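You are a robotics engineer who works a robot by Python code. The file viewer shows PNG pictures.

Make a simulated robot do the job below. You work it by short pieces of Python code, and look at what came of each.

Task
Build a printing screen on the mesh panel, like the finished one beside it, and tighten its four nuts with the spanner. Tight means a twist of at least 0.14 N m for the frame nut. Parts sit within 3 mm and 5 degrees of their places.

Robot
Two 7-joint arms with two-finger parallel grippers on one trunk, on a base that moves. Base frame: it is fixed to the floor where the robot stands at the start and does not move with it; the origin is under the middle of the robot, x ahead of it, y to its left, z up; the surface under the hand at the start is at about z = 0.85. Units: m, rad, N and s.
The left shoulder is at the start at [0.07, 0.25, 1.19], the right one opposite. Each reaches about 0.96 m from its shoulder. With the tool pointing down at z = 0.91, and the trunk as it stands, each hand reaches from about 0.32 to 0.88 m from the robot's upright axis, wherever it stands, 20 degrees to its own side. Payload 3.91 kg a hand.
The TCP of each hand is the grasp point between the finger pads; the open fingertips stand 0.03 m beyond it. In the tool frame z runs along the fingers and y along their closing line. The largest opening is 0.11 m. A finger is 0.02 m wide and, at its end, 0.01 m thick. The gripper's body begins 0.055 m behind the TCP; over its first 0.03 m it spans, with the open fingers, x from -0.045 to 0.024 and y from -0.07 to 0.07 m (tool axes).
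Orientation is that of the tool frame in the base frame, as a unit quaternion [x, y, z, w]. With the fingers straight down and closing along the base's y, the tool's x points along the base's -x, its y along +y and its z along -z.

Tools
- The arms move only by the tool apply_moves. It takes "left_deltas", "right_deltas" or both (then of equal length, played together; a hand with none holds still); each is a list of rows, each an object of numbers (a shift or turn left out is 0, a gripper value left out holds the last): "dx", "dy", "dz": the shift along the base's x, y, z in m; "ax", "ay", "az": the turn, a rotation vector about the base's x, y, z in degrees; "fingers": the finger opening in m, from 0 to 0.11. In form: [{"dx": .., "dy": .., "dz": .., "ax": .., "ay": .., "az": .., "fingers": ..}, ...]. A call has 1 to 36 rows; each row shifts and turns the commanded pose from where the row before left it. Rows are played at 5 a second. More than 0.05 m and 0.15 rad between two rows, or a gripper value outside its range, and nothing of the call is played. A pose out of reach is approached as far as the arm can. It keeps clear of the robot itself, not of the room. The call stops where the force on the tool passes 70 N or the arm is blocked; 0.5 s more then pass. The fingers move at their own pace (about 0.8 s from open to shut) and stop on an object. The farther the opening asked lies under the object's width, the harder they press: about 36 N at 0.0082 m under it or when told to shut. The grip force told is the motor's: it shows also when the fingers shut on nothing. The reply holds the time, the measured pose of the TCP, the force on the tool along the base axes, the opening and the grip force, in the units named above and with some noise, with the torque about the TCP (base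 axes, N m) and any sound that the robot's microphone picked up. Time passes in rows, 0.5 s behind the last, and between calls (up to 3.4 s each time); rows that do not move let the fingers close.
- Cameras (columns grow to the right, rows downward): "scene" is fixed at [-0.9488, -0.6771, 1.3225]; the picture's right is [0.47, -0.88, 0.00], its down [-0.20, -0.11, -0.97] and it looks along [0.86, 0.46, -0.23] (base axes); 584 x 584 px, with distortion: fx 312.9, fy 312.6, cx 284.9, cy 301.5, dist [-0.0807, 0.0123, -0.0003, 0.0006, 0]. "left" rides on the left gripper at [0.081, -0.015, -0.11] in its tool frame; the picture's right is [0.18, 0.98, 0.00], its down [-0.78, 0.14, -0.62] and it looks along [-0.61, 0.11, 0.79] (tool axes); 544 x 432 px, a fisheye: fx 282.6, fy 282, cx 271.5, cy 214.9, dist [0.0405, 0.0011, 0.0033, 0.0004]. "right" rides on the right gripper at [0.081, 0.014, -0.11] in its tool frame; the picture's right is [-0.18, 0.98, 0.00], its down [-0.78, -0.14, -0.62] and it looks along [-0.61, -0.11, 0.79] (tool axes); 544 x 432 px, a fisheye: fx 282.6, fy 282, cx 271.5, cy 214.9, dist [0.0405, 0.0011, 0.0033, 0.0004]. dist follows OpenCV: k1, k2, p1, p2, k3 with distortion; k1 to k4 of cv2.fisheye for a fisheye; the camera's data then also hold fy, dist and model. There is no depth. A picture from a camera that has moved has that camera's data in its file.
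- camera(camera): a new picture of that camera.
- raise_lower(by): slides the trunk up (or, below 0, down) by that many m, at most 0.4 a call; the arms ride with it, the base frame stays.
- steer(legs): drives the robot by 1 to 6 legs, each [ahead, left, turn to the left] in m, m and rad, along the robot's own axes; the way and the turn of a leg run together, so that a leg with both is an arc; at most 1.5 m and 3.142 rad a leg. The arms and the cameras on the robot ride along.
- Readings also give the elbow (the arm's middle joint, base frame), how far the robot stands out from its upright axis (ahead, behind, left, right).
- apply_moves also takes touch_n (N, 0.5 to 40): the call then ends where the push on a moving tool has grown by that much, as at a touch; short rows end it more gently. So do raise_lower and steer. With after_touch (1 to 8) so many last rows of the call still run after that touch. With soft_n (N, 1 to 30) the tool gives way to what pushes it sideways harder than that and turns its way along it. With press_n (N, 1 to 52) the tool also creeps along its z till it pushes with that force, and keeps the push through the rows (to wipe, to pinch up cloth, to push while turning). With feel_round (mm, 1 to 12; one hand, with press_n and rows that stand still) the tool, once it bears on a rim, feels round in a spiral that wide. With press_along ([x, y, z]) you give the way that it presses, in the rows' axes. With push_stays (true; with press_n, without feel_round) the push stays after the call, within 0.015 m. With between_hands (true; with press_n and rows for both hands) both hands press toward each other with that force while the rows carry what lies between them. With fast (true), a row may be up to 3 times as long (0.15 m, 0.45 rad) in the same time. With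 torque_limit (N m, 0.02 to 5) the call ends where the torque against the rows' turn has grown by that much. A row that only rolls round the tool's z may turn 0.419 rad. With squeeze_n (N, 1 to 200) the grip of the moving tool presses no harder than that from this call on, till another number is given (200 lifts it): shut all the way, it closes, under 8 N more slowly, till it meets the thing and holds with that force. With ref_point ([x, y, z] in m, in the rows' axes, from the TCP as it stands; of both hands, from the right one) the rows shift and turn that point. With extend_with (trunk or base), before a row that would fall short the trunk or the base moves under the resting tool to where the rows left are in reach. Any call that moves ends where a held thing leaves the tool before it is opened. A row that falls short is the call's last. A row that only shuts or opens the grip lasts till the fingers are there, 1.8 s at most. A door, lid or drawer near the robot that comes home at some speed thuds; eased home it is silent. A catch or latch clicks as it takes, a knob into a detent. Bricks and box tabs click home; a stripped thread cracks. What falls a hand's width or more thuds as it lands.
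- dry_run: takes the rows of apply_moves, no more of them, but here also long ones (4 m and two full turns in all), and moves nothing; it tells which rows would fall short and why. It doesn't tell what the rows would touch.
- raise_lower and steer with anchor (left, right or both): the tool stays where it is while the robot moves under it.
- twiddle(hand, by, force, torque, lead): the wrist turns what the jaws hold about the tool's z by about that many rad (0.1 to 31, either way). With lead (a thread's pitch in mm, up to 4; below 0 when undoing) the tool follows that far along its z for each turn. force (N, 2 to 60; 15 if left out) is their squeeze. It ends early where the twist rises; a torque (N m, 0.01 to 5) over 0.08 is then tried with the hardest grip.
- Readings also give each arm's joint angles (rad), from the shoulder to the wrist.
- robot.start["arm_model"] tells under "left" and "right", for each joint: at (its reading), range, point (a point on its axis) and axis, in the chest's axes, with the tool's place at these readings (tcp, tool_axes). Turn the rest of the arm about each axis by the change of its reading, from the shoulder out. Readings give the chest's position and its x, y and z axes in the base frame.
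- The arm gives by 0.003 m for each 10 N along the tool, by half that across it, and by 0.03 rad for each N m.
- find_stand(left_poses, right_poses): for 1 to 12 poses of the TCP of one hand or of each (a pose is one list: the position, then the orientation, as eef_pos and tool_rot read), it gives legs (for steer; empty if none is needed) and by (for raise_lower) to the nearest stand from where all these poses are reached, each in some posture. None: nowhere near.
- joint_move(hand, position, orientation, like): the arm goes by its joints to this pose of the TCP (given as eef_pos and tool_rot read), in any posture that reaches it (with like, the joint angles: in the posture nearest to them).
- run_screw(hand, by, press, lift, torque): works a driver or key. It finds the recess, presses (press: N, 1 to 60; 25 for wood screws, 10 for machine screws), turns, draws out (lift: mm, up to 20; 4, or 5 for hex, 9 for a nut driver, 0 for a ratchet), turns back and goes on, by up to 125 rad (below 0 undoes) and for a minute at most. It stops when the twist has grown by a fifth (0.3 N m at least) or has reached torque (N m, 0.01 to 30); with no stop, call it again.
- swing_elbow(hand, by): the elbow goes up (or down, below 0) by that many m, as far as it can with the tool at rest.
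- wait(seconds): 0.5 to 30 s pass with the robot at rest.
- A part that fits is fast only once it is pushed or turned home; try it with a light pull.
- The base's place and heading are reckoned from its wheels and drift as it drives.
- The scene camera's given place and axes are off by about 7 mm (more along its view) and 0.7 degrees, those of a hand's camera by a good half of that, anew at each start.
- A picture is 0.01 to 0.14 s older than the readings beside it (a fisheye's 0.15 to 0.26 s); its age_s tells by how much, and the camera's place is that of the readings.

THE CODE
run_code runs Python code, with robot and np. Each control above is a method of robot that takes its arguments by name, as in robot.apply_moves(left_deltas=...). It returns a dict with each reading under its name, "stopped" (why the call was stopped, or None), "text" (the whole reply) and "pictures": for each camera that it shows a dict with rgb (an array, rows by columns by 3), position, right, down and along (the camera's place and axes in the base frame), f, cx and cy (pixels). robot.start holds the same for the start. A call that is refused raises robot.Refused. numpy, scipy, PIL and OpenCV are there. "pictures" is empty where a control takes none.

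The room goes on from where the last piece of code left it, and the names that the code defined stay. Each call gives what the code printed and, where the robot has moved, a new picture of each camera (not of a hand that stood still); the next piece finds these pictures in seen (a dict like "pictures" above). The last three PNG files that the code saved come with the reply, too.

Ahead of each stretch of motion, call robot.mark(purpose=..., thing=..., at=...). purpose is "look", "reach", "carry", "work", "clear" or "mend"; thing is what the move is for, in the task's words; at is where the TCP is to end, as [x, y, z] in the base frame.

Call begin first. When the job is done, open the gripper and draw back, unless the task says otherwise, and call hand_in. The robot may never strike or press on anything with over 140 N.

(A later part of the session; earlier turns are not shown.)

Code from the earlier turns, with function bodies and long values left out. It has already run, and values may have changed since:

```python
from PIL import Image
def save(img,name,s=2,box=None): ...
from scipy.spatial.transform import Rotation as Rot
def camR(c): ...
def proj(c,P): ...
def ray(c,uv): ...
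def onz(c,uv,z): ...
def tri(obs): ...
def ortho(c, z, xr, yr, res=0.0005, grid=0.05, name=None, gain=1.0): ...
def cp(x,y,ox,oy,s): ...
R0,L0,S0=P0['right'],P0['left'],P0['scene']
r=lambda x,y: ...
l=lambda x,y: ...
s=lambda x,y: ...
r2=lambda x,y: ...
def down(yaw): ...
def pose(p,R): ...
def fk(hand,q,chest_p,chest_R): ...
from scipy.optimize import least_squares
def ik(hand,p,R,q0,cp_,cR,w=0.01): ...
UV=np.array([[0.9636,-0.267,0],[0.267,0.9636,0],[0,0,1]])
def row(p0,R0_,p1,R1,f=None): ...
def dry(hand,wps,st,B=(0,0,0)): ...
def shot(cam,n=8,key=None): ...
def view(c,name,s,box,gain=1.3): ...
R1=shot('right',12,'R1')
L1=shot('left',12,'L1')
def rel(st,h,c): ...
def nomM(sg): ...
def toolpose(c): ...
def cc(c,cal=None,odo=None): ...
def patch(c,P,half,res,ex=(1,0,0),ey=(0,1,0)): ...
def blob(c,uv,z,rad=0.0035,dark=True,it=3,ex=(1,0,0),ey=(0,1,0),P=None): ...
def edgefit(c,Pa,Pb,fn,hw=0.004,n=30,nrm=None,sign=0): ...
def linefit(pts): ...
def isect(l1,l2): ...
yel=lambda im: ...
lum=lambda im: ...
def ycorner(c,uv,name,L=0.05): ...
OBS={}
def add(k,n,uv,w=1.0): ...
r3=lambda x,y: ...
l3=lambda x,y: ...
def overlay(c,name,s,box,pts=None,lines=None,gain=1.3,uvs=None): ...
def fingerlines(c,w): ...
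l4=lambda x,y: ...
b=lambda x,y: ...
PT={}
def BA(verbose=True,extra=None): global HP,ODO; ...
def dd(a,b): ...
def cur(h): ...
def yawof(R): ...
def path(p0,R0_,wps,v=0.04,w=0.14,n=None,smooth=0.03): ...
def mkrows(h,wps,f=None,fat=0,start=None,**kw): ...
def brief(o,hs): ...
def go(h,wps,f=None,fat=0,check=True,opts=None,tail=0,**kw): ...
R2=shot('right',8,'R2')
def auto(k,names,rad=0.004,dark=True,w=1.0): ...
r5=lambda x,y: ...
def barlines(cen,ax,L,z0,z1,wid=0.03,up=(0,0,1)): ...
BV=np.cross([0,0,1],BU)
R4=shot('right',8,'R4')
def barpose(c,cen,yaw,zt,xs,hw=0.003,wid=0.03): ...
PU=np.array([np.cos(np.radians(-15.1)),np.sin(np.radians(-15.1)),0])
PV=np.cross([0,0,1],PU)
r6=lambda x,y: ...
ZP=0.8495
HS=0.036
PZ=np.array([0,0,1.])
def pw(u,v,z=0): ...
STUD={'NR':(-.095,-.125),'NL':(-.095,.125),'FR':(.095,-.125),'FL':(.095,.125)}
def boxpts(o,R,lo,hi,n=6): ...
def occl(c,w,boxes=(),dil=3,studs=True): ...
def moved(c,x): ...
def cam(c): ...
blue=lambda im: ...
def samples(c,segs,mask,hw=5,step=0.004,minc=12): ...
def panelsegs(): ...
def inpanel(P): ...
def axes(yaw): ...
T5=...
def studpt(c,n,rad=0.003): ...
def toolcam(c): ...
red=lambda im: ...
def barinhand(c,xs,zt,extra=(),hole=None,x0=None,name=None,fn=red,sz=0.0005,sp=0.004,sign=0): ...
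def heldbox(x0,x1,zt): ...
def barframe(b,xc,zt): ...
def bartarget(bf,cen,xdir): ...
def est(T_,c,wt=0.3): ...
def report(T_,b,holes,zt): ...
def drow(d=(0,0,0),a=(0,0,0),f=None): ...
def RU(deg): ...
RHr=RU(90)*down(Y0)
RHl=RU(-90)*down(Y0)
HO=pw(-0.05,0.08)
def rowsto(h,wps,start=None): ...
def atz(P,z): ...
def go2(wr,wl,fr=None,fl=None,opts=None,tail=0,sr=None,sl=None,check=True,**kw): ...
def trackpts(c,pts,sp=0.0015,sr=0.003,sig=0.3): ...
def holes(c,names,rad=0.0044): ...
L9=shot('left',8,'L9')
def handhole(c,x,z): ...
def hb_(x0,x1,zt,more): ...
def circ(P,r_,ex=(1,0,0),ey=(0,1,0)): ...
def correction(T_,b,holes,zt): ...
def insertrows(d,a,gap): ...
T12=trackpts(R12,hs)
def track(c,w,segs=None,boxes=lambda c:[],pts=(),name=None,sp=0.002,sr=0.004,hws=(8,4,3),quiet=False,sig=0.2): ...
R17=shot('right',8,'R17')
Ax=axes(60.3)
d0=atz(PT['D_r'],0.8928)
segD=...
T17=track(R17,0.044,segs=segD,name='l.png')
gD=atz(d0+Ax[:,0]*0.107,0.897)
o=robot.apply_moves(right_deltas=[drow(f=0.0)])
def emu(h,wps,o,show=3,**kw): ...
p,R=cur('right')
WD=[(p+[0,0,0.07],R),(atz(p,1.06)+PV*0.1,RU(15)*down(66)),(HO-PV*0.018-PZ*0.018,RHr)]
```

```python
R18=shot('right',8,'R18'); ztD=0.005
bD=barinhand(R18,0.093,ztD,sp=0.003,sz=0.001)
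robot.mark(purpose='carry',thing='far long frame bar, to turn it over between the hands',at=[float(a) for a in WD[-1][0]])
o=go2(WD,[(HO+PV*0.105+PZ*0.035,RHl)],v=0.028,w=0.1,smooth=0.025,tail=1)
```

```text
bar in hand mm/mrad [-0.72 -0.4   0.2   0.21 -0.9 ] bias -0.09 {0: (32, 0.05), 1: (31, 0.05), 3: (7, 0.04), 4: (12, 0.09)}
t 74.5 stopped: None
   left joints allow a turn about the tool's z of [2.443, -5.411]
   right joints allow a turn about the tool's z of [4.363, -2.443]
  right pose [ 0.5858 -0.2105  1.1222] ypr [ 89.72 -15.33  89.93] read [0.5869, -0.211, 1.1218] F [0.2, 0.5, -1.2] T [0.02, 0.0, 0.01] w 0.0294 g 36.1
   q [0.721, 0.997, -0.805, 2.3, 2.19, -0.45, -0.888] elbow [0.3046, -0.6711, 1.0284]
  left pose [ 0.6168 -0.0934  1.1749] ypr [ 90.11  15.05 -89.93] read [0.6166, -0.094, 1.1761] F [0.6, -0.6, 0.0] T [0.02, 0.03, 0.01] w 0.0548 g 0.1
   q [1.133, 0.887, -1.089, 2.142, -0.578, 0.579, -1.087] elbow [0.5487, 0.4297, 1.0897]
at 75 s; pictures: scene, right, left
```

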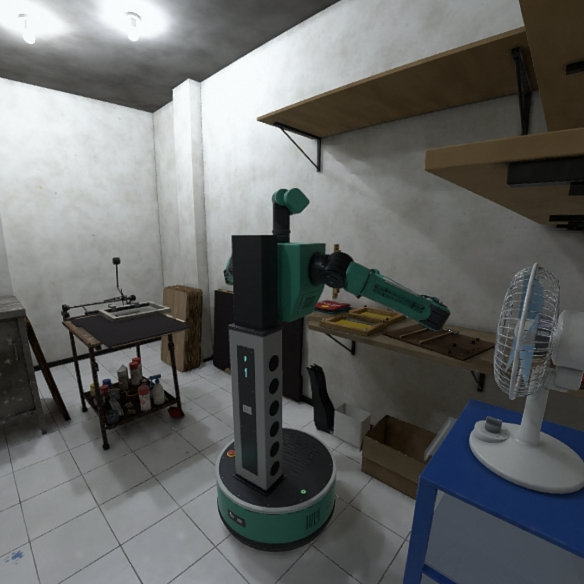

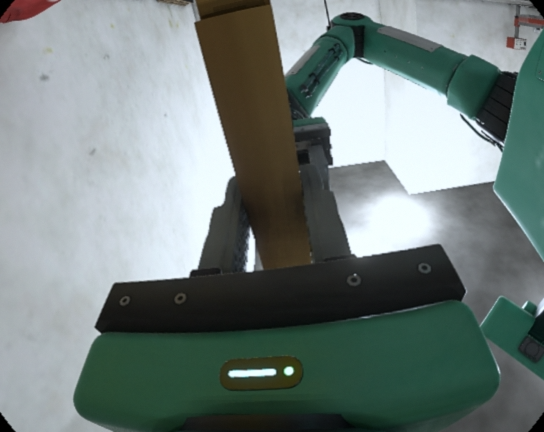

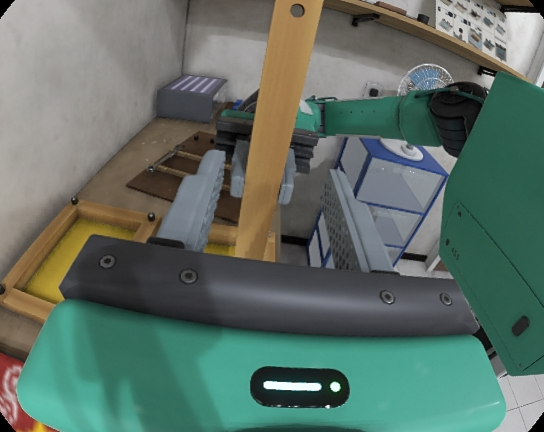

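```python
L19=shot('left',8,'L19'); R19=shot('right',8,'R19')
_=barinhand(R19,0.093,ztD,sp=0.003,sz=0.001)
def flatbar(c,xh,zt,w,x1=-0.06,name=None,sz=0.003,sp=0.01,fn=yel,x0=None,huv=None):
    d=toolcam(c); x=np.zeros(6) if x0 is None else np.array(x0,float)
    def T(P,x): return (np.atleast_2d(P)-[0,0,zt])@Rot.from_rotvec([0,x[3],x[4]]).as_matrix().T+[0,0,zt]+x[:3]
    if huv is None:
        huv,dia=blob(d,None,None,0.0046,P=[xh,0,zt],it=8); print('hole',huv,dia)
    base=[((x1,sg*.015,zt),(xh+0.005,sg*.015,zt),(0,sg,0),fn,0) for sg in (1,-1)]
    for hw in (8,4,3):
        segs=[(T(a,x)[0],T(b,x)[0],n_,f_,s_) for a,b,n_,f_,s_ in base]; sm=samples(d,segs,occl(d,w,studs=False,dil=1),hw,step=0.002,minc=8)
        Pw=np.array([t[0] for t in sm]); P=(Pw-x[:3]-[0,0,zt])@Rot.from_rotvec([0,x[3],x[4]]).as_matrix()+[0,0,zt]; U=np.array([t[1] for t in sm]); N=np.array([t[2] for t in sm])
        def f(x):
            e=(((proj(d,T(P,x))-U)*N).sum(1)+x[5])/0.5; e=np.sign(e)*np.sqrt(np.log1p(e*e))
            return np.r_[e,x[2]/sz,x[3]/sp,x[5]/0.1,(proj(d,T([xh,0,zt],x))[0]-huv)/0.2]
        x=least_squares(f,x,x_scale=[1e-3]*5+[1]).x
    e=((proj(d,T(P,x))-U)*N).sum(1)+x[5]; si=np.array([t[3] for t in sm])
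    print('flat bar mm/mrad',np.round(x[:5]*1e3,2),'bias',round(x[5],2),{int(i):(int((si==i).sum()),round(float(np.median(np.abs(e[si==i]))),2)) for i in set(si)})
    if name: overlay(d,name,4,(170,0,400,280),lines=[[T(t[0],x)[0],T(t[1],x)[0]] for t in base]+[list(T(circ([xh,0,zt],0.0047),x))],uvs=U,gain=1.1)
    return lambda P: T(P,x)
pr,Rr=cur('right'); pl,Rl=cur('left')
print('by readings: hole in left tool',Rl.inv().apply(pr+Rr.apply(bD([0.093-0.235,0,ztD+0.024])[0])-pl))
bL=flatbar(L19,0.090,0.094,0.055,name='l.png'); print(bL([[0.09,0,0.094],[0,0,0.094]]))
```

```text
bar in hand mm/mrad [-0.52 -0.42  1.52 -0.68 -2.86] bias -0.06 {0: (32, 0.15), 1: (32, 0.04), 3: (6, 0.46), 4: (12, 0.06)}
by readings: hole in left tool [ 0.0901 -0.0013  0.0916]
hole [297.3031   9.7019] 0.009493120455181237
flat bar mm/mrad [-2.01 -1.58  2.84 -1.51  1.72] bias -0.03 {0: (77, 0.1), 1: (76, 0.08)}
[[ 0.088  -0.0014  0.097 ]
 [-0.002  -0.0016  0.0968]]
at 75 s; pictures: l.png
```

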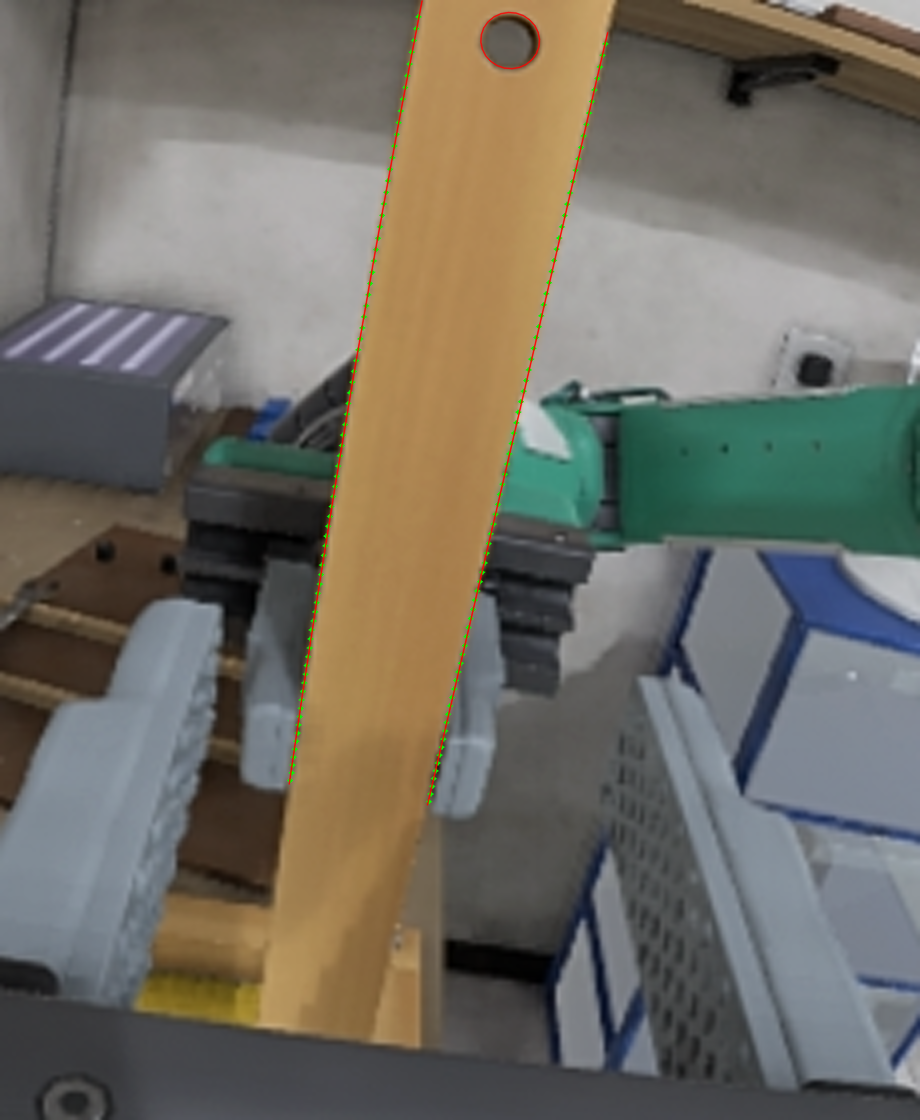

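```python
tl=pl+Rl.apply([0.009,-0.0015,0.088])
robot.mark(purpose='reach',thing='far long frame bar, from the right hand',at=[float(a) for a in tl])
o=go('left',[(tl,Rl)],v=0.022,tail=1)
L20=shot('left',8,'L20')
bL=flatbar(L20,0.079,0.008,0.055,name='l.png'); print(bL([[0.079,0,0.008],[0,0,0.008]]))
```

```text
t 76.2 stopped: None
   left joints allow a turn about the tool's z of [2.443, -5.585]
  left pose [ 0.5943 -0.1775  1.1842] ypr [ 90.25  15.05 -89.91] read [0.5949, -0.1788, 1.1834] F [0.3, 0.8, -1.1] T [0.02, 0.02, 0.0] w 0.0548 g 0.1
   q [1.283, 0.696, -1.257, 2.126, -0.728, 0.38, -0.934] elbow [0.5992, 0.3685, 1.1061]
hole [314.9026  24.3773] 0.00937582860634499
flat bar mm/mrad [-1.04  0.3   3.37  3.33  2.54] bias -0.02 {0: (61, 0.07), 1: (61, 0.09)}
[[ 0.078   0.0005  0.0111]
 [-0.001   0.0003  0.0114]]
at 76 s; pictures: scene, left, l.png
```

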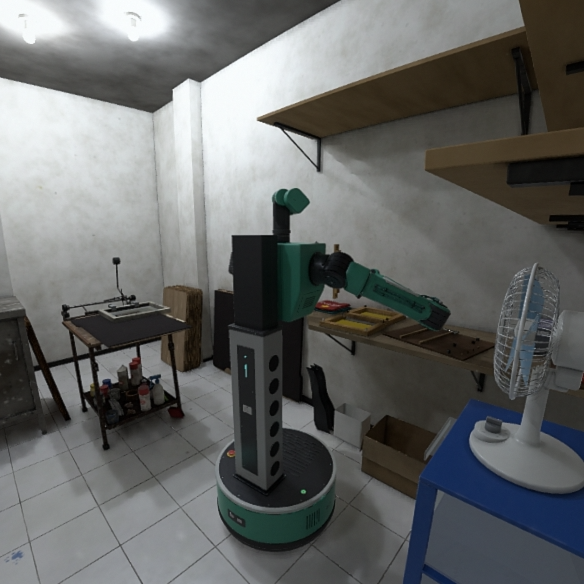

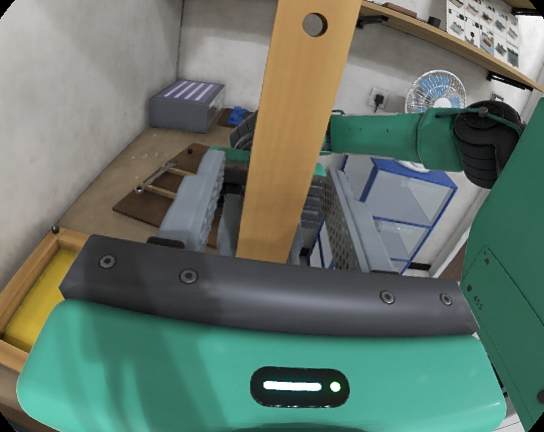

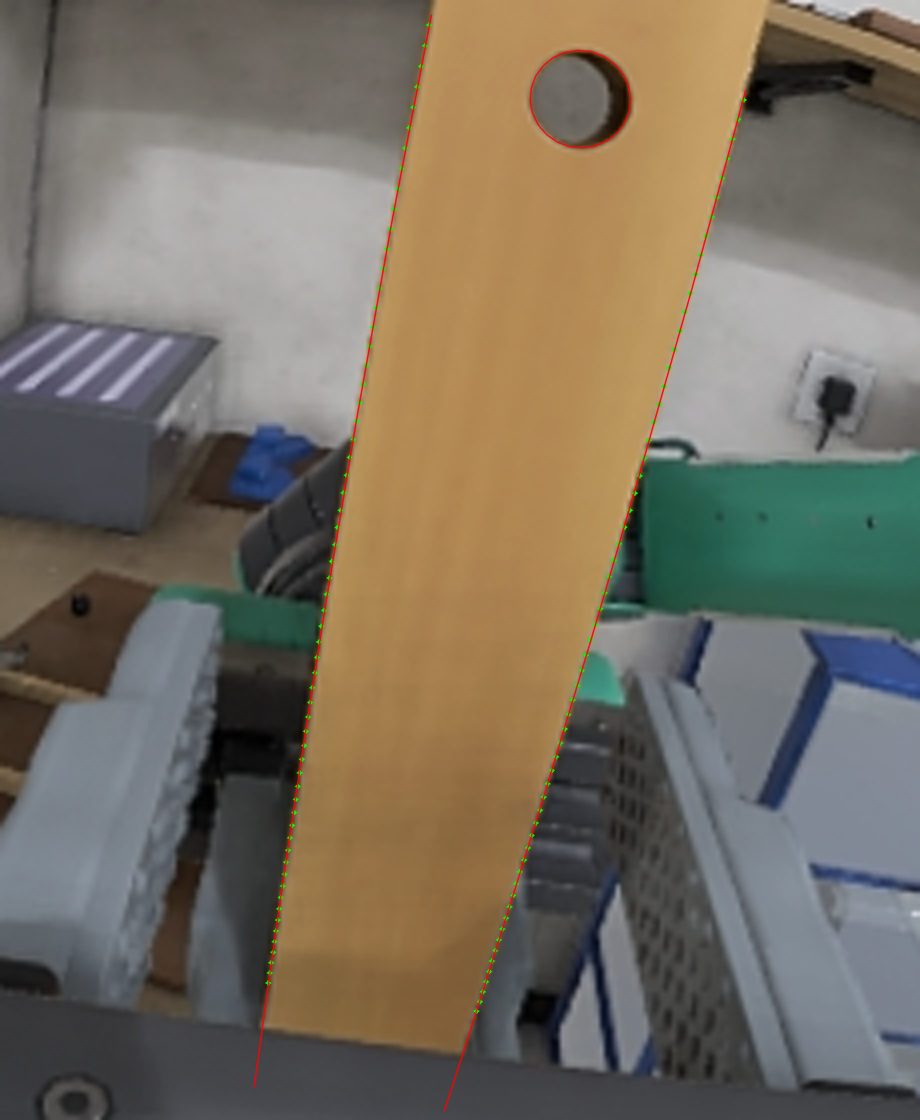

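```python
pl,Rl=cur('left'); dv=Rl.apply([-0.002,0.0003,0.0038])
robot.mark(purpose='reach',thing='far long frame bar, from the right hand',at=[float(a) for a in pl+dv])
o=robot.apply_moves(left_deltas=[drow(dv,f=0.04),drow(),drow(f=0.0)]); brief(o,['left','right'])
if 0.027<o['left_width']<0.031 and o['left_grip_force']>30:
    pr,Rr=cur('right')
    robot.mark(purpose='clear',thing='far long frame bar',at=[float(a) for a in pr-PV*0.1])
    o=robot.apply_moves(right_deltas=[drow(f=0.045)]); brief(o,['left','right'])
```

```text
t 77.4 stopped: None
   left_mean force [-0.03, -0.24, 0.1]
   right_mean force [0.36, 0.17, -0.56]
   left joints allow a turn about the tool's z of [2.443, -5.585]
  left pose [ 0.5947 -0.1814  1.182 ] ypr [ 90.12  15.07 -90.26] read [0.5943, -0.182, 1.1827] F [-0.3, -0.8, 0.3] T [-0.03, -0.04, 0.0] w 0.0292 g 36.5
   q [1.276, 0.684, -1.258, 2.124, -0.733, 0.37, -0.941] elbow [0.606, 0.3659, 1.107]
  right pose [ 0.5857 -0.2124  1.1226] ypr [ 89.72 -15.39  89.91] read [0.5855, -0.2102, 1.1216] F [-0.7, 0.7, -0.7] T [0.02, -0.03, 0.01] w 0.0294 g 35.9
   q [0.721, 0.998, -0.805, 2.3, 2.189, -0.45, -0.887] elbow [0.3053, -0.6714, 1.0306]
t 78.3 stopped: None
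   left_mean force [0.26, -0.14, 0.06]
   right_mean force [0.37, 0.13, -0.1]
   right joints allow a turn about the tool's z of [4.363, -2.443]
  left pose [ 0.5947 -0.1812  1.1818] ypr [ 90.15  15.1  -90.23] read [0.5943, -0.1818, 1.1826] F [-0.2, 0.4, 0.2] T [0.02, 0.04, -0.02] w 0.0292 g 35.7
   q [1.276, 0.686, -1.258, 2.124, -0.733, 0.372, -0.939] elbow [0.606, 0.3659, 1.107]
  right pose [ 0.586  -0.2122  1.1214] ypr [ 89.77 -15.3   89.95] read [0.5863, -0.2119, 1.1232] F [0.8, 0.6, 0.3] T [0.0, -0.01, 0.02] w 0.0454 g 0.0
   q [0.717, 0.997, -0.801, 2.299, 2.192, -0.452, -0.892] elbow [0.3072, -0.6677, 1.0285]
at 78 s; pictures: scene, right, left
```

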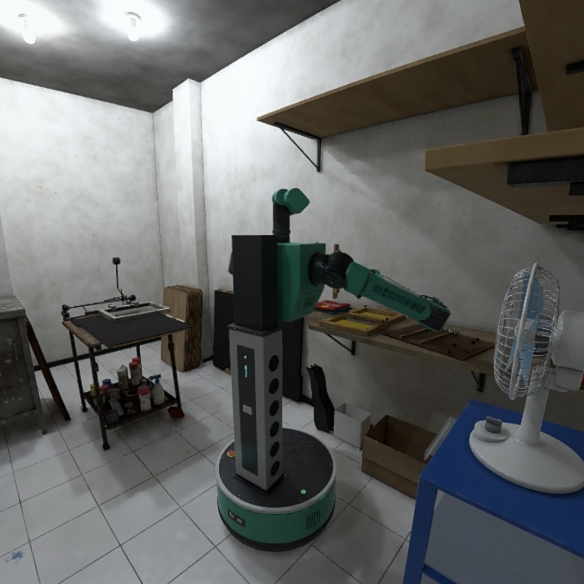

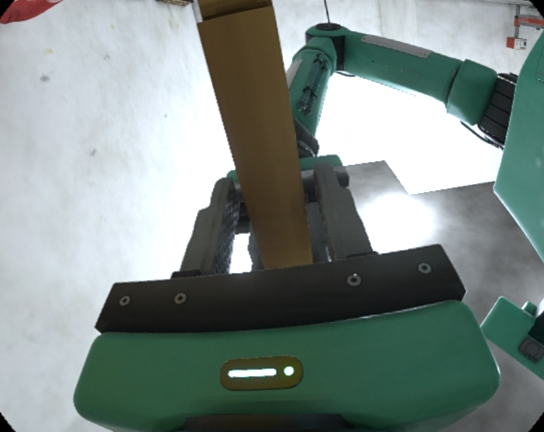

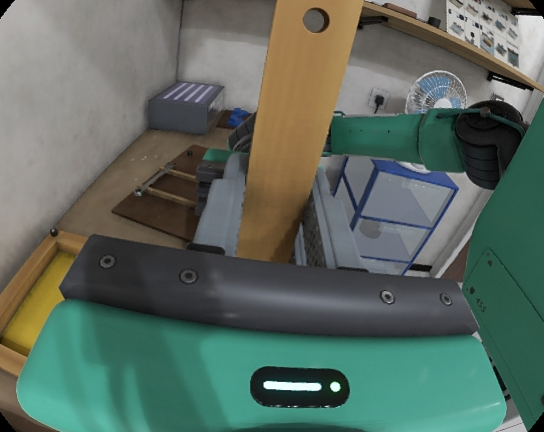

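```python
L21=shot('left',8,'L21')
bL=flatbar(L21,0.080,0.008,0.03); print(bL([[0.080,0,0.008],[0,0,0.008]]))
T2=trackpts(R2,[(PT[n],OBS[('R2',n)][0]) for n in ('A_r','B_r','C_r','D_r')]); T4=trackpts(R4,[(PT[n],OBS[('R4',n)][0]) for n in ('B_r','C_r')])
T1=trackpts(R1,[(PT[n],OBS[('R1',n)][0]) for n in ('A_l','A_r','B_l','B_r','C_r','D_r')]); T0=trackpts(R0,[(PT[n],OBS[('R0',n)][0]) for n in ('A_l','A_r','B_l','B_r','C_l','D_l','D_r')])
NUT={}
for n,ob in {'n1':[(T0,cp(345,182,85,60,7)),(T1,r3(230,65))],'n2':[(T0,cp(410,628,85,60,7)),(T1,r3(278,362)),(T2,cp(513,108,10,0,4)),(T4,(83,36))],
             'n3':[(T0,cp(268,960,85,60,7)),(T1,r3(175,621)),(T2,cp(72,167,10,0,4))],'n4':[(T0,cp(293,1128,85,60,7)),(T2,(0.5,72))]}.items():
    P,e=tri(ob); NUT[n]=P; print(n,P,e)
ims=[]
for n,T_ in (('n1',T1),('n2',T4),('n3',T2),('n4',T0)):
    P=NUT[n]; ims.append(ortho(T_,NUT['n2'][2],(P[0]-.015,P[0]+.015),(P[1]-.015,P[1]+.015),0.0001,grid=0,gain=2.5)[:299,:299])
Image.fromarray(np.hstack(ims)).save('r.png')
```

```text
hole [316.2665  20.0562] 0.009559619510570523
flat bar mm/mrad [-0.53  0.04 -1.79 -1.65 -0.56] bias 0.01 {0: (36, 0.13), 1: (29, 0.05)}
[[ 0.0795 -0.      0.0063]
 [-0.0005  0.      0.0062]]
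corr [-0.  -0.1  0.6  0.7  0.7 -0.4] res [ 0.3 -0.  -0.6  0.  -0.1 -0.   0.2  0. ]
corr [ 0.2  0.4  0.6 -0.1  0.  -2.1] res [ 0.1  0.2 -0.1 -0.2]
corr [ 0.1  0.  -0.5 -0.   0.2  0.4] res [-0.1  0.1 -0.  -0.3  0.  -0.  -0.2  0.2  0.1 -0.1  0.3  0. ]
corr [-0.5  0.3  0.8 -0.3 -0.2 -0.6] res [ 0.1  0.   0.1 -0.3  0.  -0.  -0.1  0.4 -0.  -0.1 -0.   0.   0.   0. ]
n1 [ 0.3891 -0.7452  0.8682] [array([0.1, 0.1]), array([-0.1, -0.1])]
n2 [ 0.4854 -0.7673  0.8712] [array([0.3, 0.6]), array([ 0.3, -0.2]), array([0.5, 0.1]), array([-0.4, -2.2])]
n3 [ 0.559  -0.8447  0.8719] [array([-0.1,  0.8]), array([-0. , -0.2]), array([ 1. , -0.7])]
n4 [ 0.6074 -0.8625  0.8715] [array([ 0.5, -0.5]), array([-1.4, -0. ])]
at 78 s; pictures: r.png
```

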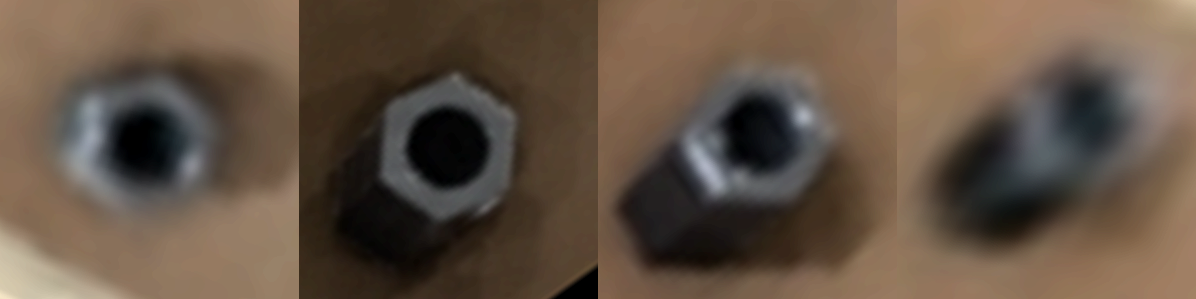

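```python
TL1=track(L1,0.11,hws=(4,3))
MN={n:inpanel(onz(TL1,uv,ZP+0.036)[0]) for n,uv in (('NR',l3(114,364)),('NL',l3(1172,665)),('FR',l3(118,1035)),('FL',l3(977,1294)))}; print(MN)
print('top corners',[inpanel(onz(TL1,uv,ZP+0.024)[0]) for uv in (l3(87,281),l3(1267,598))],inpanel(onz(T5,cp(330,432,35,135,12),ZP+0.024)[0]))
# finger outline in the tool frame (x=+0.01 face) from the right camera
tc=toolcam(R2)
for uv in (r5(769,490),r5(815,488),r5(826,500),r5(845,560),r5(875,563),r5(950,755),r5(509,533),r5(470,538),r5(460,548),r5(440,620),r5(410,632),r5(352,815)):
    r_=ray(tc,uv)[0]; print(np.round((tc['position']+r_*(0.0095-tc['position'][0])/r_[0])*1e3,1))
```

```text
track: n 222 med 0.15 corr mm/mrad [-0.4 -0.4 -0.3  2.8 -2.4  0.1] sd [1.08 0.82 0.84 2.75 3.04 1.22] bias 0.16 {0: (55, -0.11), 1: (54, -0.15), 2: (36, 0.08), 3: (32, 0.09), 6: (23, 0.08), 7: (22, 0.17)} pts []
{'NR': array([ 0.1396, -0.1226,  0.036 ]), 'NL': array([0.1549, 0.1253, 0.036 ]), 'FR': array([ 0.3286, -0.1346,  0.036 ]), 'FL': array([0.3433, 0.1139, 0.036 ])}
top corners [array([ 0.126 , -0.1382,  0.024 ]), array([0.1395, 0.141 , 0.024 ])] [ 0.125  -0.1367  0.024 ]
[ 9.5 24.6 30.1]
[ 9.5 33.  28.4]
[ 9.5 34.1 23.3]
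[ 9.5 33.4  3.1]
[ 9.5 37.8  1.1]
[  9.5  37.7 -41.5]
[  9.5 -24.7  29. ]
[  9.5 -32.7  29.7]
[  9.5 -34.1  26.4]
[  9.5 -33.3   2.9]
[  9.5 -38.3   0.7]
[  9.5 -37.7 -39.5]
at 78 s; pictures: none, as the robot has not moved
```

```python
bfL=barframe(bL,0.080-0.125,0.008)
tp,tR=bartarget(bfL,pw(.095,0,HS+0.000+0.024),-PV); print(tp,yawof(tR))
pr,Rr=cur('right'); pl,Rl=cur('left')
def resample(h,st,wps,n,**kw): return mkrows(h,wps,start=st,n=n,**kw)
rr=resample('right',(pr,Rr),[(pr-PV*0.09,Rr),(atz(NUT['n1'],1.03)+PV*0.12,RU(10)*down(78)),(atz(NUT['n1'],0.935),down(80))],26,v=0.035,w=0.12,smooth=0.03); rr[6]['fingers']=0.03
rl=[drow()]*3+resample('left',(pl,Rl),[(atz(tp,1.03),tR),(tp+[0,0,0.004],tR)],23,v=0.018,w=0.1,smooth=0.025)
rr+=[drow()]; rl+=[drow()]
print(max(np.linalg.norm([r_['ax'],r_['ay'],r_['az']]) for r_ in rl+rr), robot.dry_run(right_deltas=rr,left_deltas=rl)['text'])
emu('left',[(atz(tp,1.03),tR),(tp,tR)],o,v=0.018,w=0.1)
```

```text
[ 0.6958 -0.354   0.9157] [74.8677  0.0247 -0.0914]
5.824656397210435 every row is in reach
0 [ 1.31  0.67 -1.3   2.1  -0.75  0.38 -0.92] 0.0 elbow [0.49 0.51 1.12] wrist [0.62 0.17 1.18]
3 [ 1.59  0.59 -1.54  2.   -0.87  0.44 -0.71] 0.0 elbow [0.52 0.48 1.2 ] wrist [0.65 0.14 1.21]
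6 [ 1.78  0.43 -1.72  1.86 -0.95  0.57 -0.55] 0.0 elbow [0.55 0.43 1.27] wrist [0.68 0.09 1.23]
9 [ 1.9   0.24 -1.83  1.69 -0.99  0.74 -0.46] 0.0 elbow [0.57 0.36 1.31] wrist [0.7  0.02 1.24]
12 [ 1.95  0.02 -1.91  1.47 -0.99  0.96 -0.44] 0.0 elbow [0.58 0.27 1.33] wrist [ 0.73 -0.05  1.24]
15 [ 1.94 -0.22 -2.    1.19 -0.99  1.2  -0.46] 0.0 elbow [0.58 0.18 1.32] wrist [ 0.76 -0.13  1.23]
18 [ 1.87 -0.3  -2.06  1.08 -1.01  1.23 -0.48] 0.0 elbow [0.59 0.15 1.3 ] wrist [ 0.77 -0.16  1.18]
21 [ 1.79 -0.32 -2.12  1.07 -1.05  1.16 -0.47] 0.0 elbow [0.59 0.14 1.26] wrist [ 0.77 -0.16  1.13]
[ 1.76 -0.33 -2.14  1.05 -1.07  1.14 -0.47] elbow [0.59 0.14 1.25]
at 78 s; pictures: scene
```

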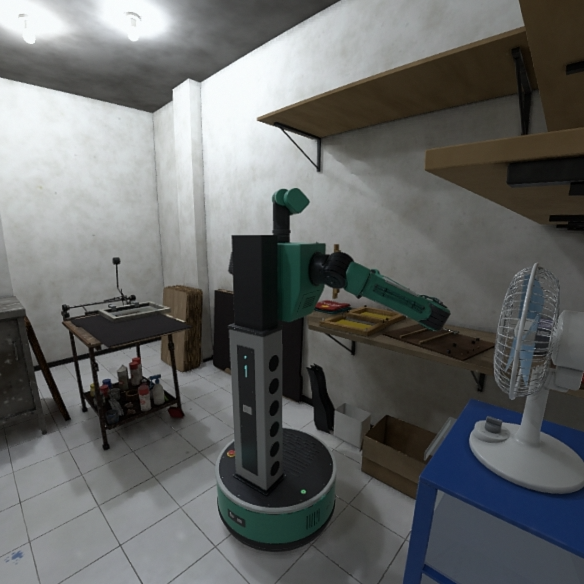

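```python
robot.mark(purpose='carry',thing='far long frame bar, turned over',at=[float(tp[0]),float(tp[1]),0.88])
o=robot.apply_moves(right_deltas=rr,left_deltas=rl); brief(o,['left','right'])
```

```text
t 84.5 stopped: None
   left joints allow a turn about the tool's z of [2.618, -2.269]
   right joints allow a turn about the tool's z of [5.236, -1.396]
  left pose [ 0.6936 -0.357   0.919 ] ypr [74.52 -0.01 -0.16] read [0.6937, -0.3572, 0.9195] F [-0.1, -0.1, -0.1] T [-0.04, -0.01, 0.01] w 0.0292 g 36.5
   q [1.74, -0.302, -2.072, 1.086, -1.143, 1.173, -0.44] elbow [0.6115, -0.0165, 1.246]
  right pose [ 0.388  -0.7448  0.9369] ypr [80.18  0.1   0.52] read [0.3897, -0.7442, 0.9351] F [-0.5, 0.9, -0.1] T [0.0, 0.02, 0.06] w 0.0305 g 0.0
   q [0.159, 2.107, -0.878, 1.953, 1.957, -0.796, -1.613] elbow [0.1248, -0.6677, 1.3798]
at 85 s; pictures: scene, right, left
```

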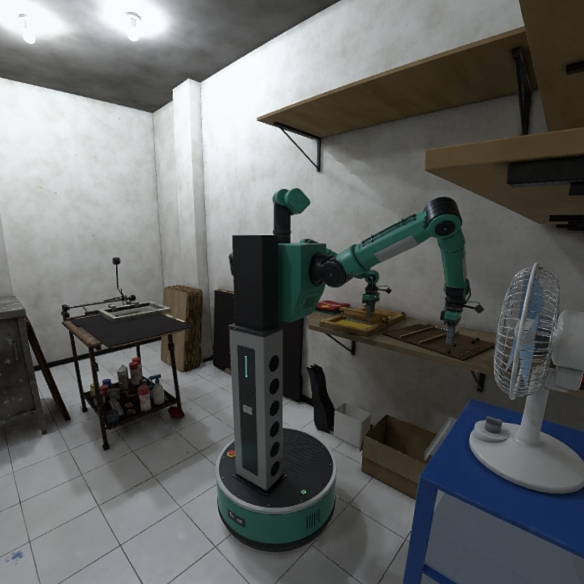

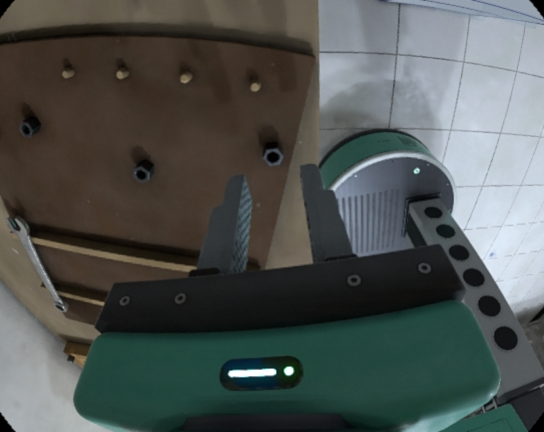

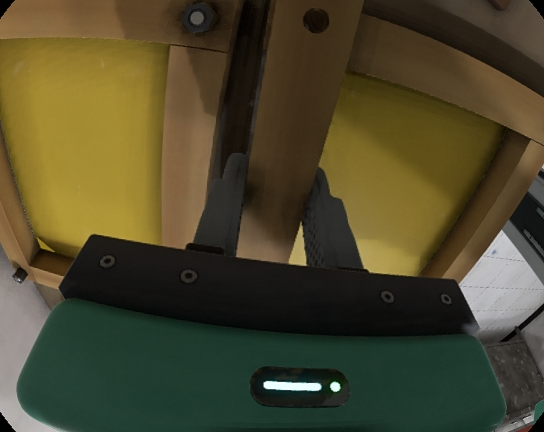

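```python
L22=shot('left',16,'L22')
view(L22,'l.png',6,(170,0,400,200),gain=2.2)
view(L9,'r.png',5,(280,0,544,130),gain=1.2)
for uv in ((426,170),(510,200),(575,232)):
    r_=UV@ray(S0,uv)[0]; p0=UV@S0['position']; print([np.round(p0+r_*(z-p0[2])/r_[2],2) for z in (1.42,1.48,1.55)])
```

```text
[array([-0.18, -0.7 ,  1.42]), array([ 0.16, -0.58,  1.48]), array([ 0.55, -0.44,  1.55])]
[array([ 0.46, -0.74,  1.42]), array([ 1.2 , -0.64,  1.48]), array([ 2.06, -0.52,  1.55])]
[array([28.11, -1.17,  1.42]), array([45.85, -1.34,  1.48]), array([66.56, -1.53,  1.55])]
at 85 s; pictures: l.png, r.png
```

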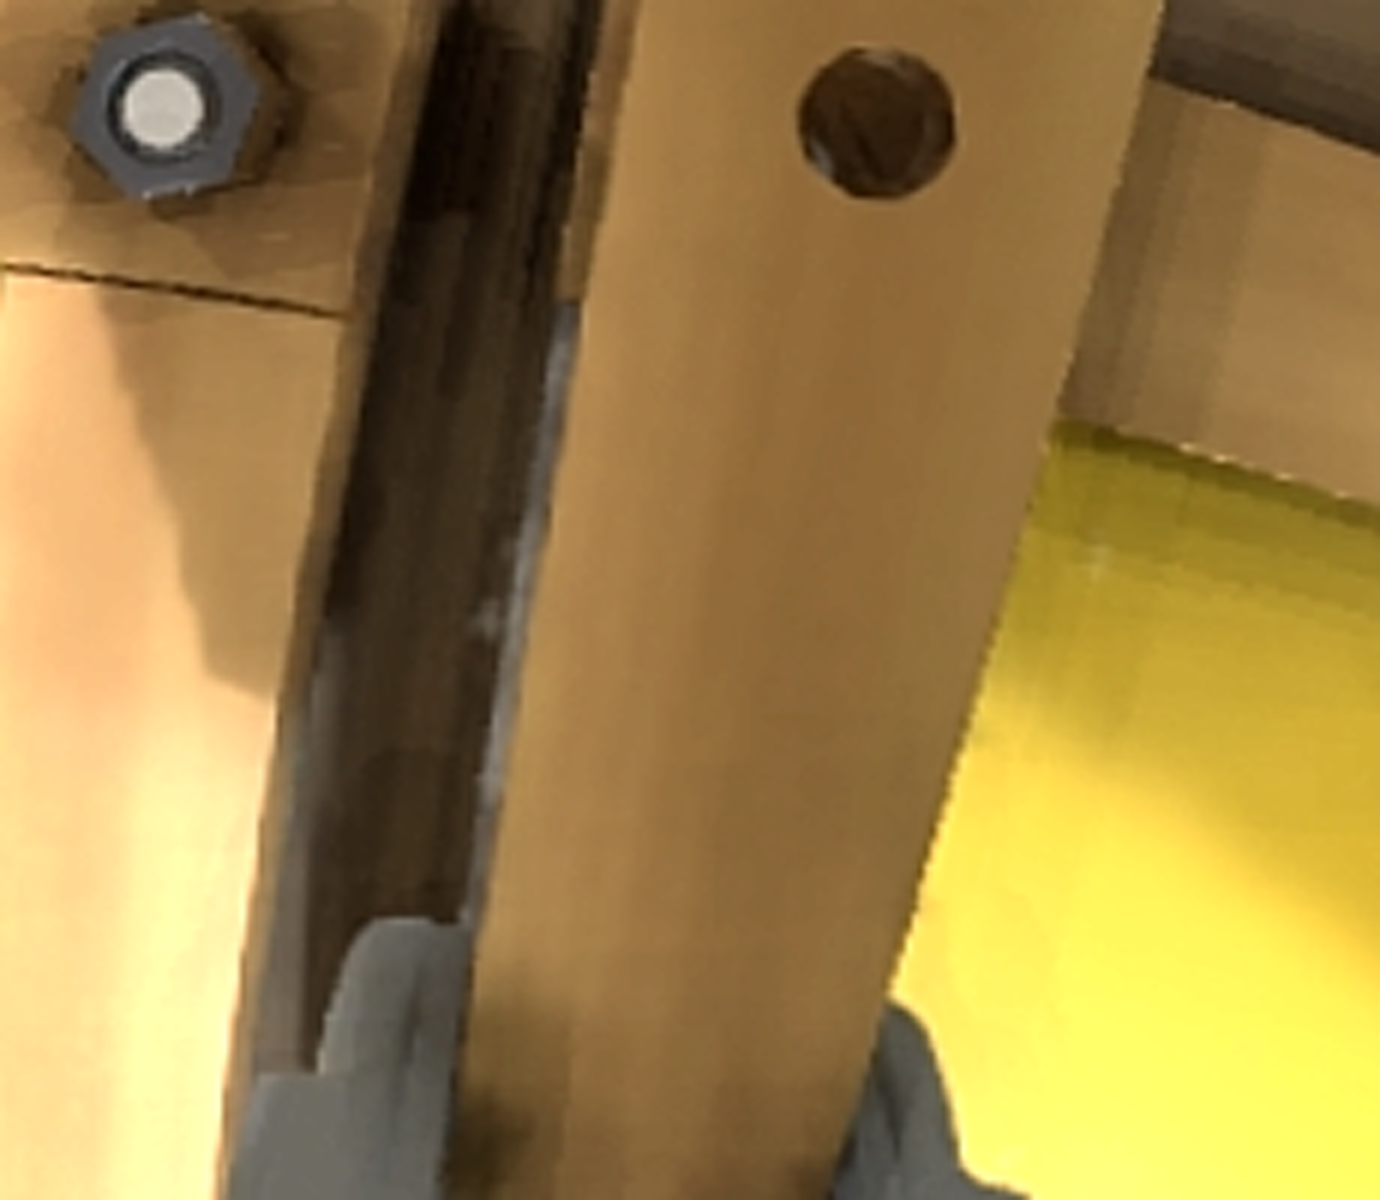

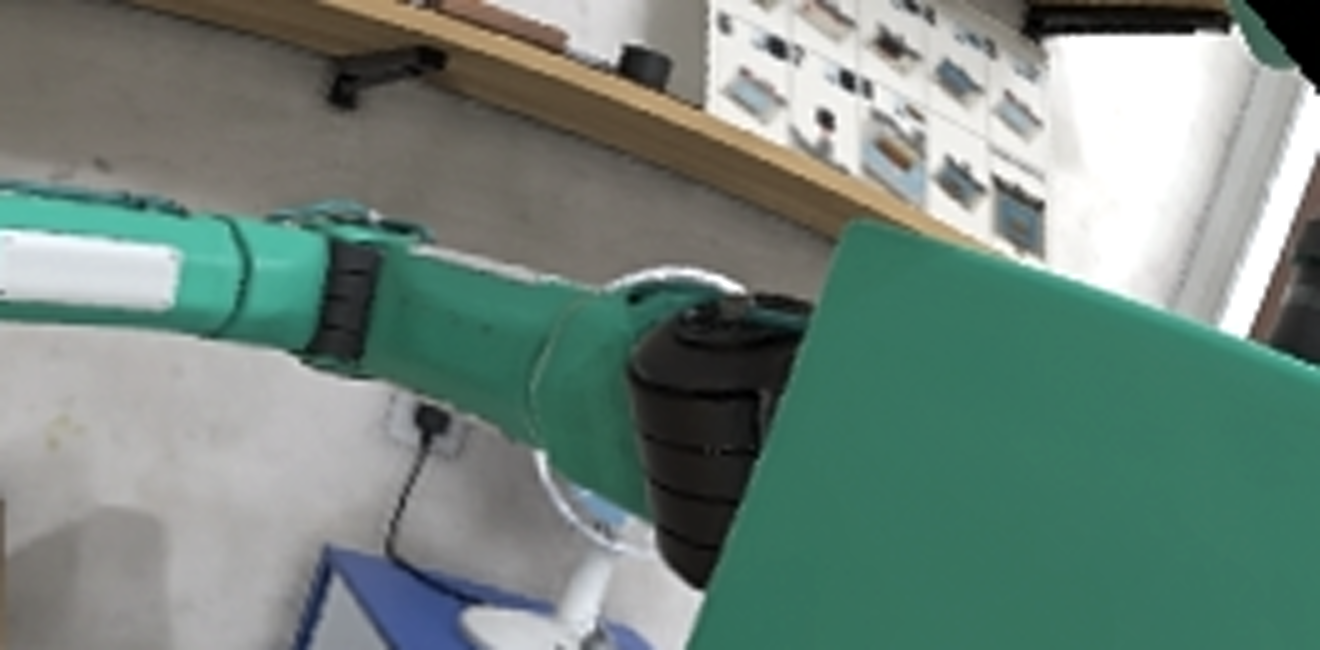

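```python
c9=cam(L9); p9=UV@c9['position']
for uv in (cp(400,35,280,0,5),cp(780,195,280,0,5)):
    r_=UV@ray(c9,uv)[0]; rs=UV@ray(S0,(426,170))[0]; ps=UV@S0['position']
    t=np.linalg.solve(np.c_[r_[1:],-rs[1:]],ps[1:]-p9[1:]); print('side shelf edge',p9+r_*t[0])
a_=inpanel(onz(T5,cp(197,720,35,135,12),ZP+HS)[0]); b_=inpanel(onz(T5,cp(605,556,35,135,12),ZP+HS)[0]); print(a_,b_,a_-b_+[.095,-.125,HS])
mn=pw(*(a_-b_+[.095,-.125,0])[:2],HS)
c=cam(L22); uv,d=blob(c,cp(162,108,170,0,6),ZP+HS,0.003,False); print(uv,d,inpanel(onz(c,uv,ZP+HS)[0]))
segs=[(pw(.11,-.105),pw(.11,-.05),-PU,blue,1),(pw(-.075,-.11,.024),pw(.075,-.11,.024),-PV,blue,1),(pw(-.10,-.14,.024),pw(.075,-.14,.024),PV,red,1),(pw(-.08,-.10,.024),pw(-.08,.10,.024),-PU,red,1),(pw(-.11,-.13,.024),pw(-.11,.10,.024),PU,blue,-1)]
def hbL(c): return [boxpts(*c['tool'],(-.19,-.0135,.006),(.10,.0165,.031),10)]
T22=track(L22,0.03,segs=segs,boxes=lambda c:[],pts=[(mn,uv)],name='l.png',hws=(6,3,2.5),sig=0.4)
bL2=flatbar(L22,0.080,0.008,0.03,fn=blue,sz=0.002,sp=0.003)
report(T22,bL,{'FR':0.080,'FL':-0.170},0.008); report(T22,bL2,{'FR':0.080,'FL':-0.170},0.008)
p,R=T22['tool']
overlay(T22,'r.png',16,(255,0,345,60),lines=[circ(pw(*STUD['FR'],HS-.001),0.004),circ(p+R@bL([0.080,0,.008])[0],0.0047),circ(p+R@bL([0.080,0,.020])[0],0.0047),[pw(.11,-.14),pw(.11,-.05)]],gain=3.5)
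```

```text
side shelf edge [ 0.3495 -0.7937  1.3767]
side shelf edge [ 0.0036 -0.8173  1.3653]
[ 0.1406 -0.1234  0.036 ] [ 0.0952 -0.1254  0.036 ] [ 0.1404 -0.123   0.036 ]
[196.5698  17.6095] 0.006033861123102444 [ 0.1422 -0.123   0.036 ]
track: n 144 med 0.07 corr mm/mrad [-1.2 -0.  -1.   4.3  2.6  2. ] sd [0.21 0.12 0.41 1.61 2.69 0.72] bias 0.16 {0: (14, -0.14), 1: (35, 0.04), 2: (34, 0.02), 3: (30, -0.02), 4: (31, -0.01)} pts [array([0.72, 0.26])]
hole [315.8353  20.7127] 0.009196318285993198
flat bar mm/mrad [-0.79  0.14 -1.35  0.41 -1.57] bias 0.01 {0: (36, 0.19), 1: (18, 0.27)}
   FR hole-stud mm (u,v) -2.93 -3.68, bottom over tip 2.1
   FL hole-stud mm (u,v) -1.88 -3.69, bottom over tip 2.6
   FR hole-stud mm (u,v) -2.95 -3.47, bottom over tip 1.8
   FL hole-stud mm (u,v) -2.16 -3.48, bottom over tip 1.9
at 85 s; pictures: l.png, r.png
```

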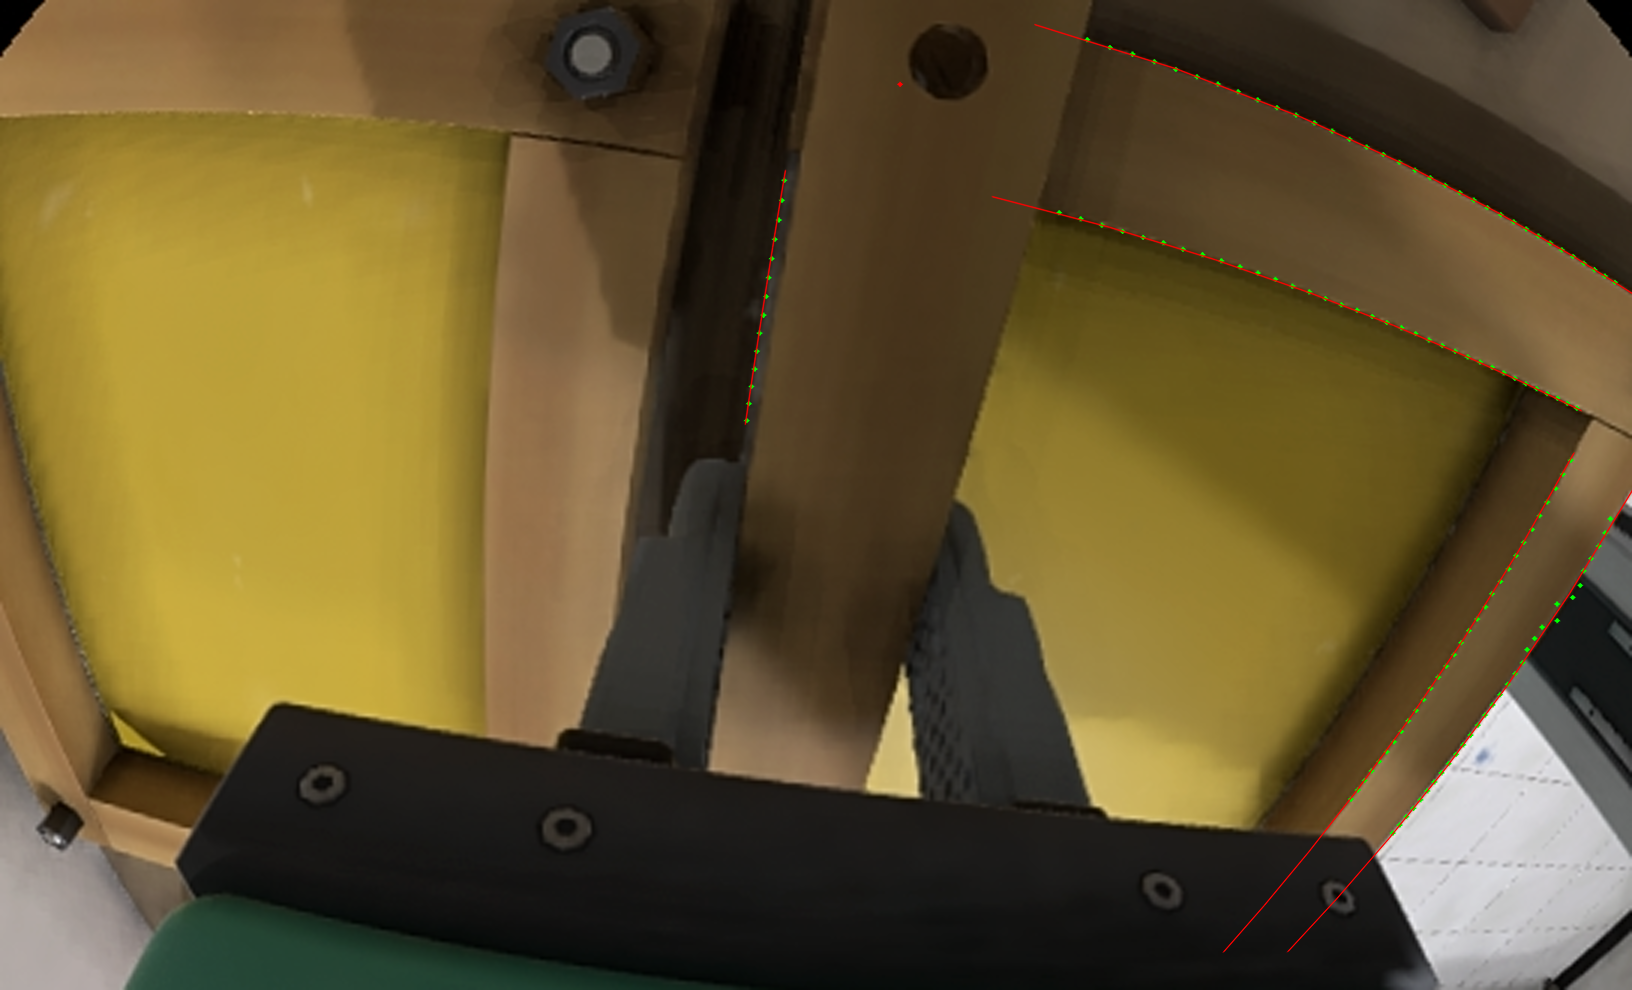

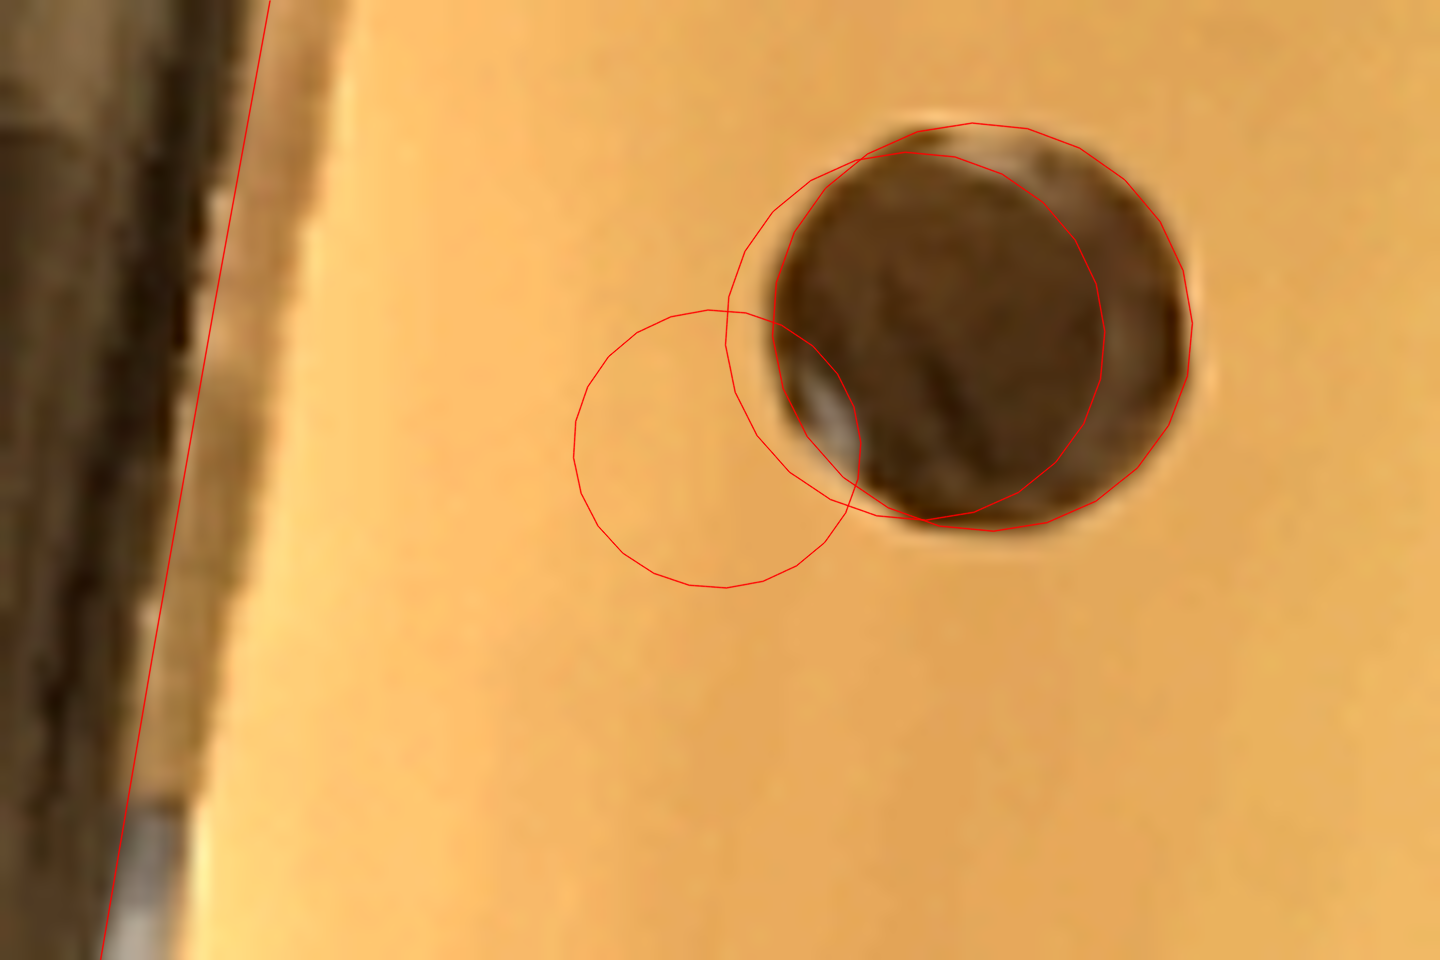

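```python
d,a,gap=correction(T22,bL,{'FR':0.080,'FL':-0.170},0.008)
robot.mark(purpose='carry',thing='far long frame bar, turned over',at=[float(tp[0]),float(tp[1]),0.88])
o=robot.apply_moves(left_deltas=[drow(d*0.6+[0,0,-0.002],(0,0,a*0.6)),drow(d*0.4+[0,0,-0.003],(0,0,a*0.4)),drow((0,0,-0.003)),drow((0,0,-0.002)),drow()],touch_n=6); brief(o,['left'])
L23=shot('left',16,'L23')
uv,d_=blob(cam(L23),uv,ZP+HS,0.003,False,it=8); print(uv,d_)
T23=track(L23,0.03,segs=segs[1:],pts=[(mn,uv)],hws=(8,3,2.5),sig=0.4)
report(T23,bL,{'FR':0.080,'FL':-0.170},0.008)
p,R=T23['tool']
overlay(T23,'r.png',16,(255,0,345,60),lines=[circ(pw(*STUD['FR'],HS-.001),0.004),circ(p+R@bL([0.080,0,.008])[0],0.0047),circ(p+R@bL([0.080,0,.020])[0],0.0047),[pw(.11,-.14),pw(.11,-.05)]],gain=3)
```

```text
shift mm [3.4661 2.8818 0.    ] turn 0.2397193131841496 gap 0.0023537282916336055
t 86.0 stopped: None
   left joints allow a turn about the tool's z of [2.443, -2.618]
  left pose [ 0.6974 -0.3537  0.9107] ypr [75.04  0.12 -0.16] read [0.697, -0.3524, 0.9099] F [0.1, 0.2, 0.3] T [-0.04, 0.02, -0.01] w 0.0292 g 35.9
   q [1.719, -0.286, -2.051, 1.084, -1.178, 1.185, -0.431] elbow [0.6193, -0.0103, 1.2319]
[201.4672  16.3151] 0.008099071408784667
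track: n 93 med 0.24 corr mm/mrad [  0.3  -2.9  -0.8  15.   -1.1 -22.4] sd [0.28 0.17 0.57 1.99 3.41 1.03] bias 0.12 {0: (20, -0.13), 1: (15, 0.86), 2: (30, -0.04), 3: (28, -0.07)} pts [array([ 0.04, -1.09])]
   FR hole-stud mm (u,v) 0.88 -1.63, bottom over tip -6.9
   FL hole-stud mm (u,v) 5.74 -1.70, bottom over tip -3.6
at 86 s; pictures: scene, left, r.png
```

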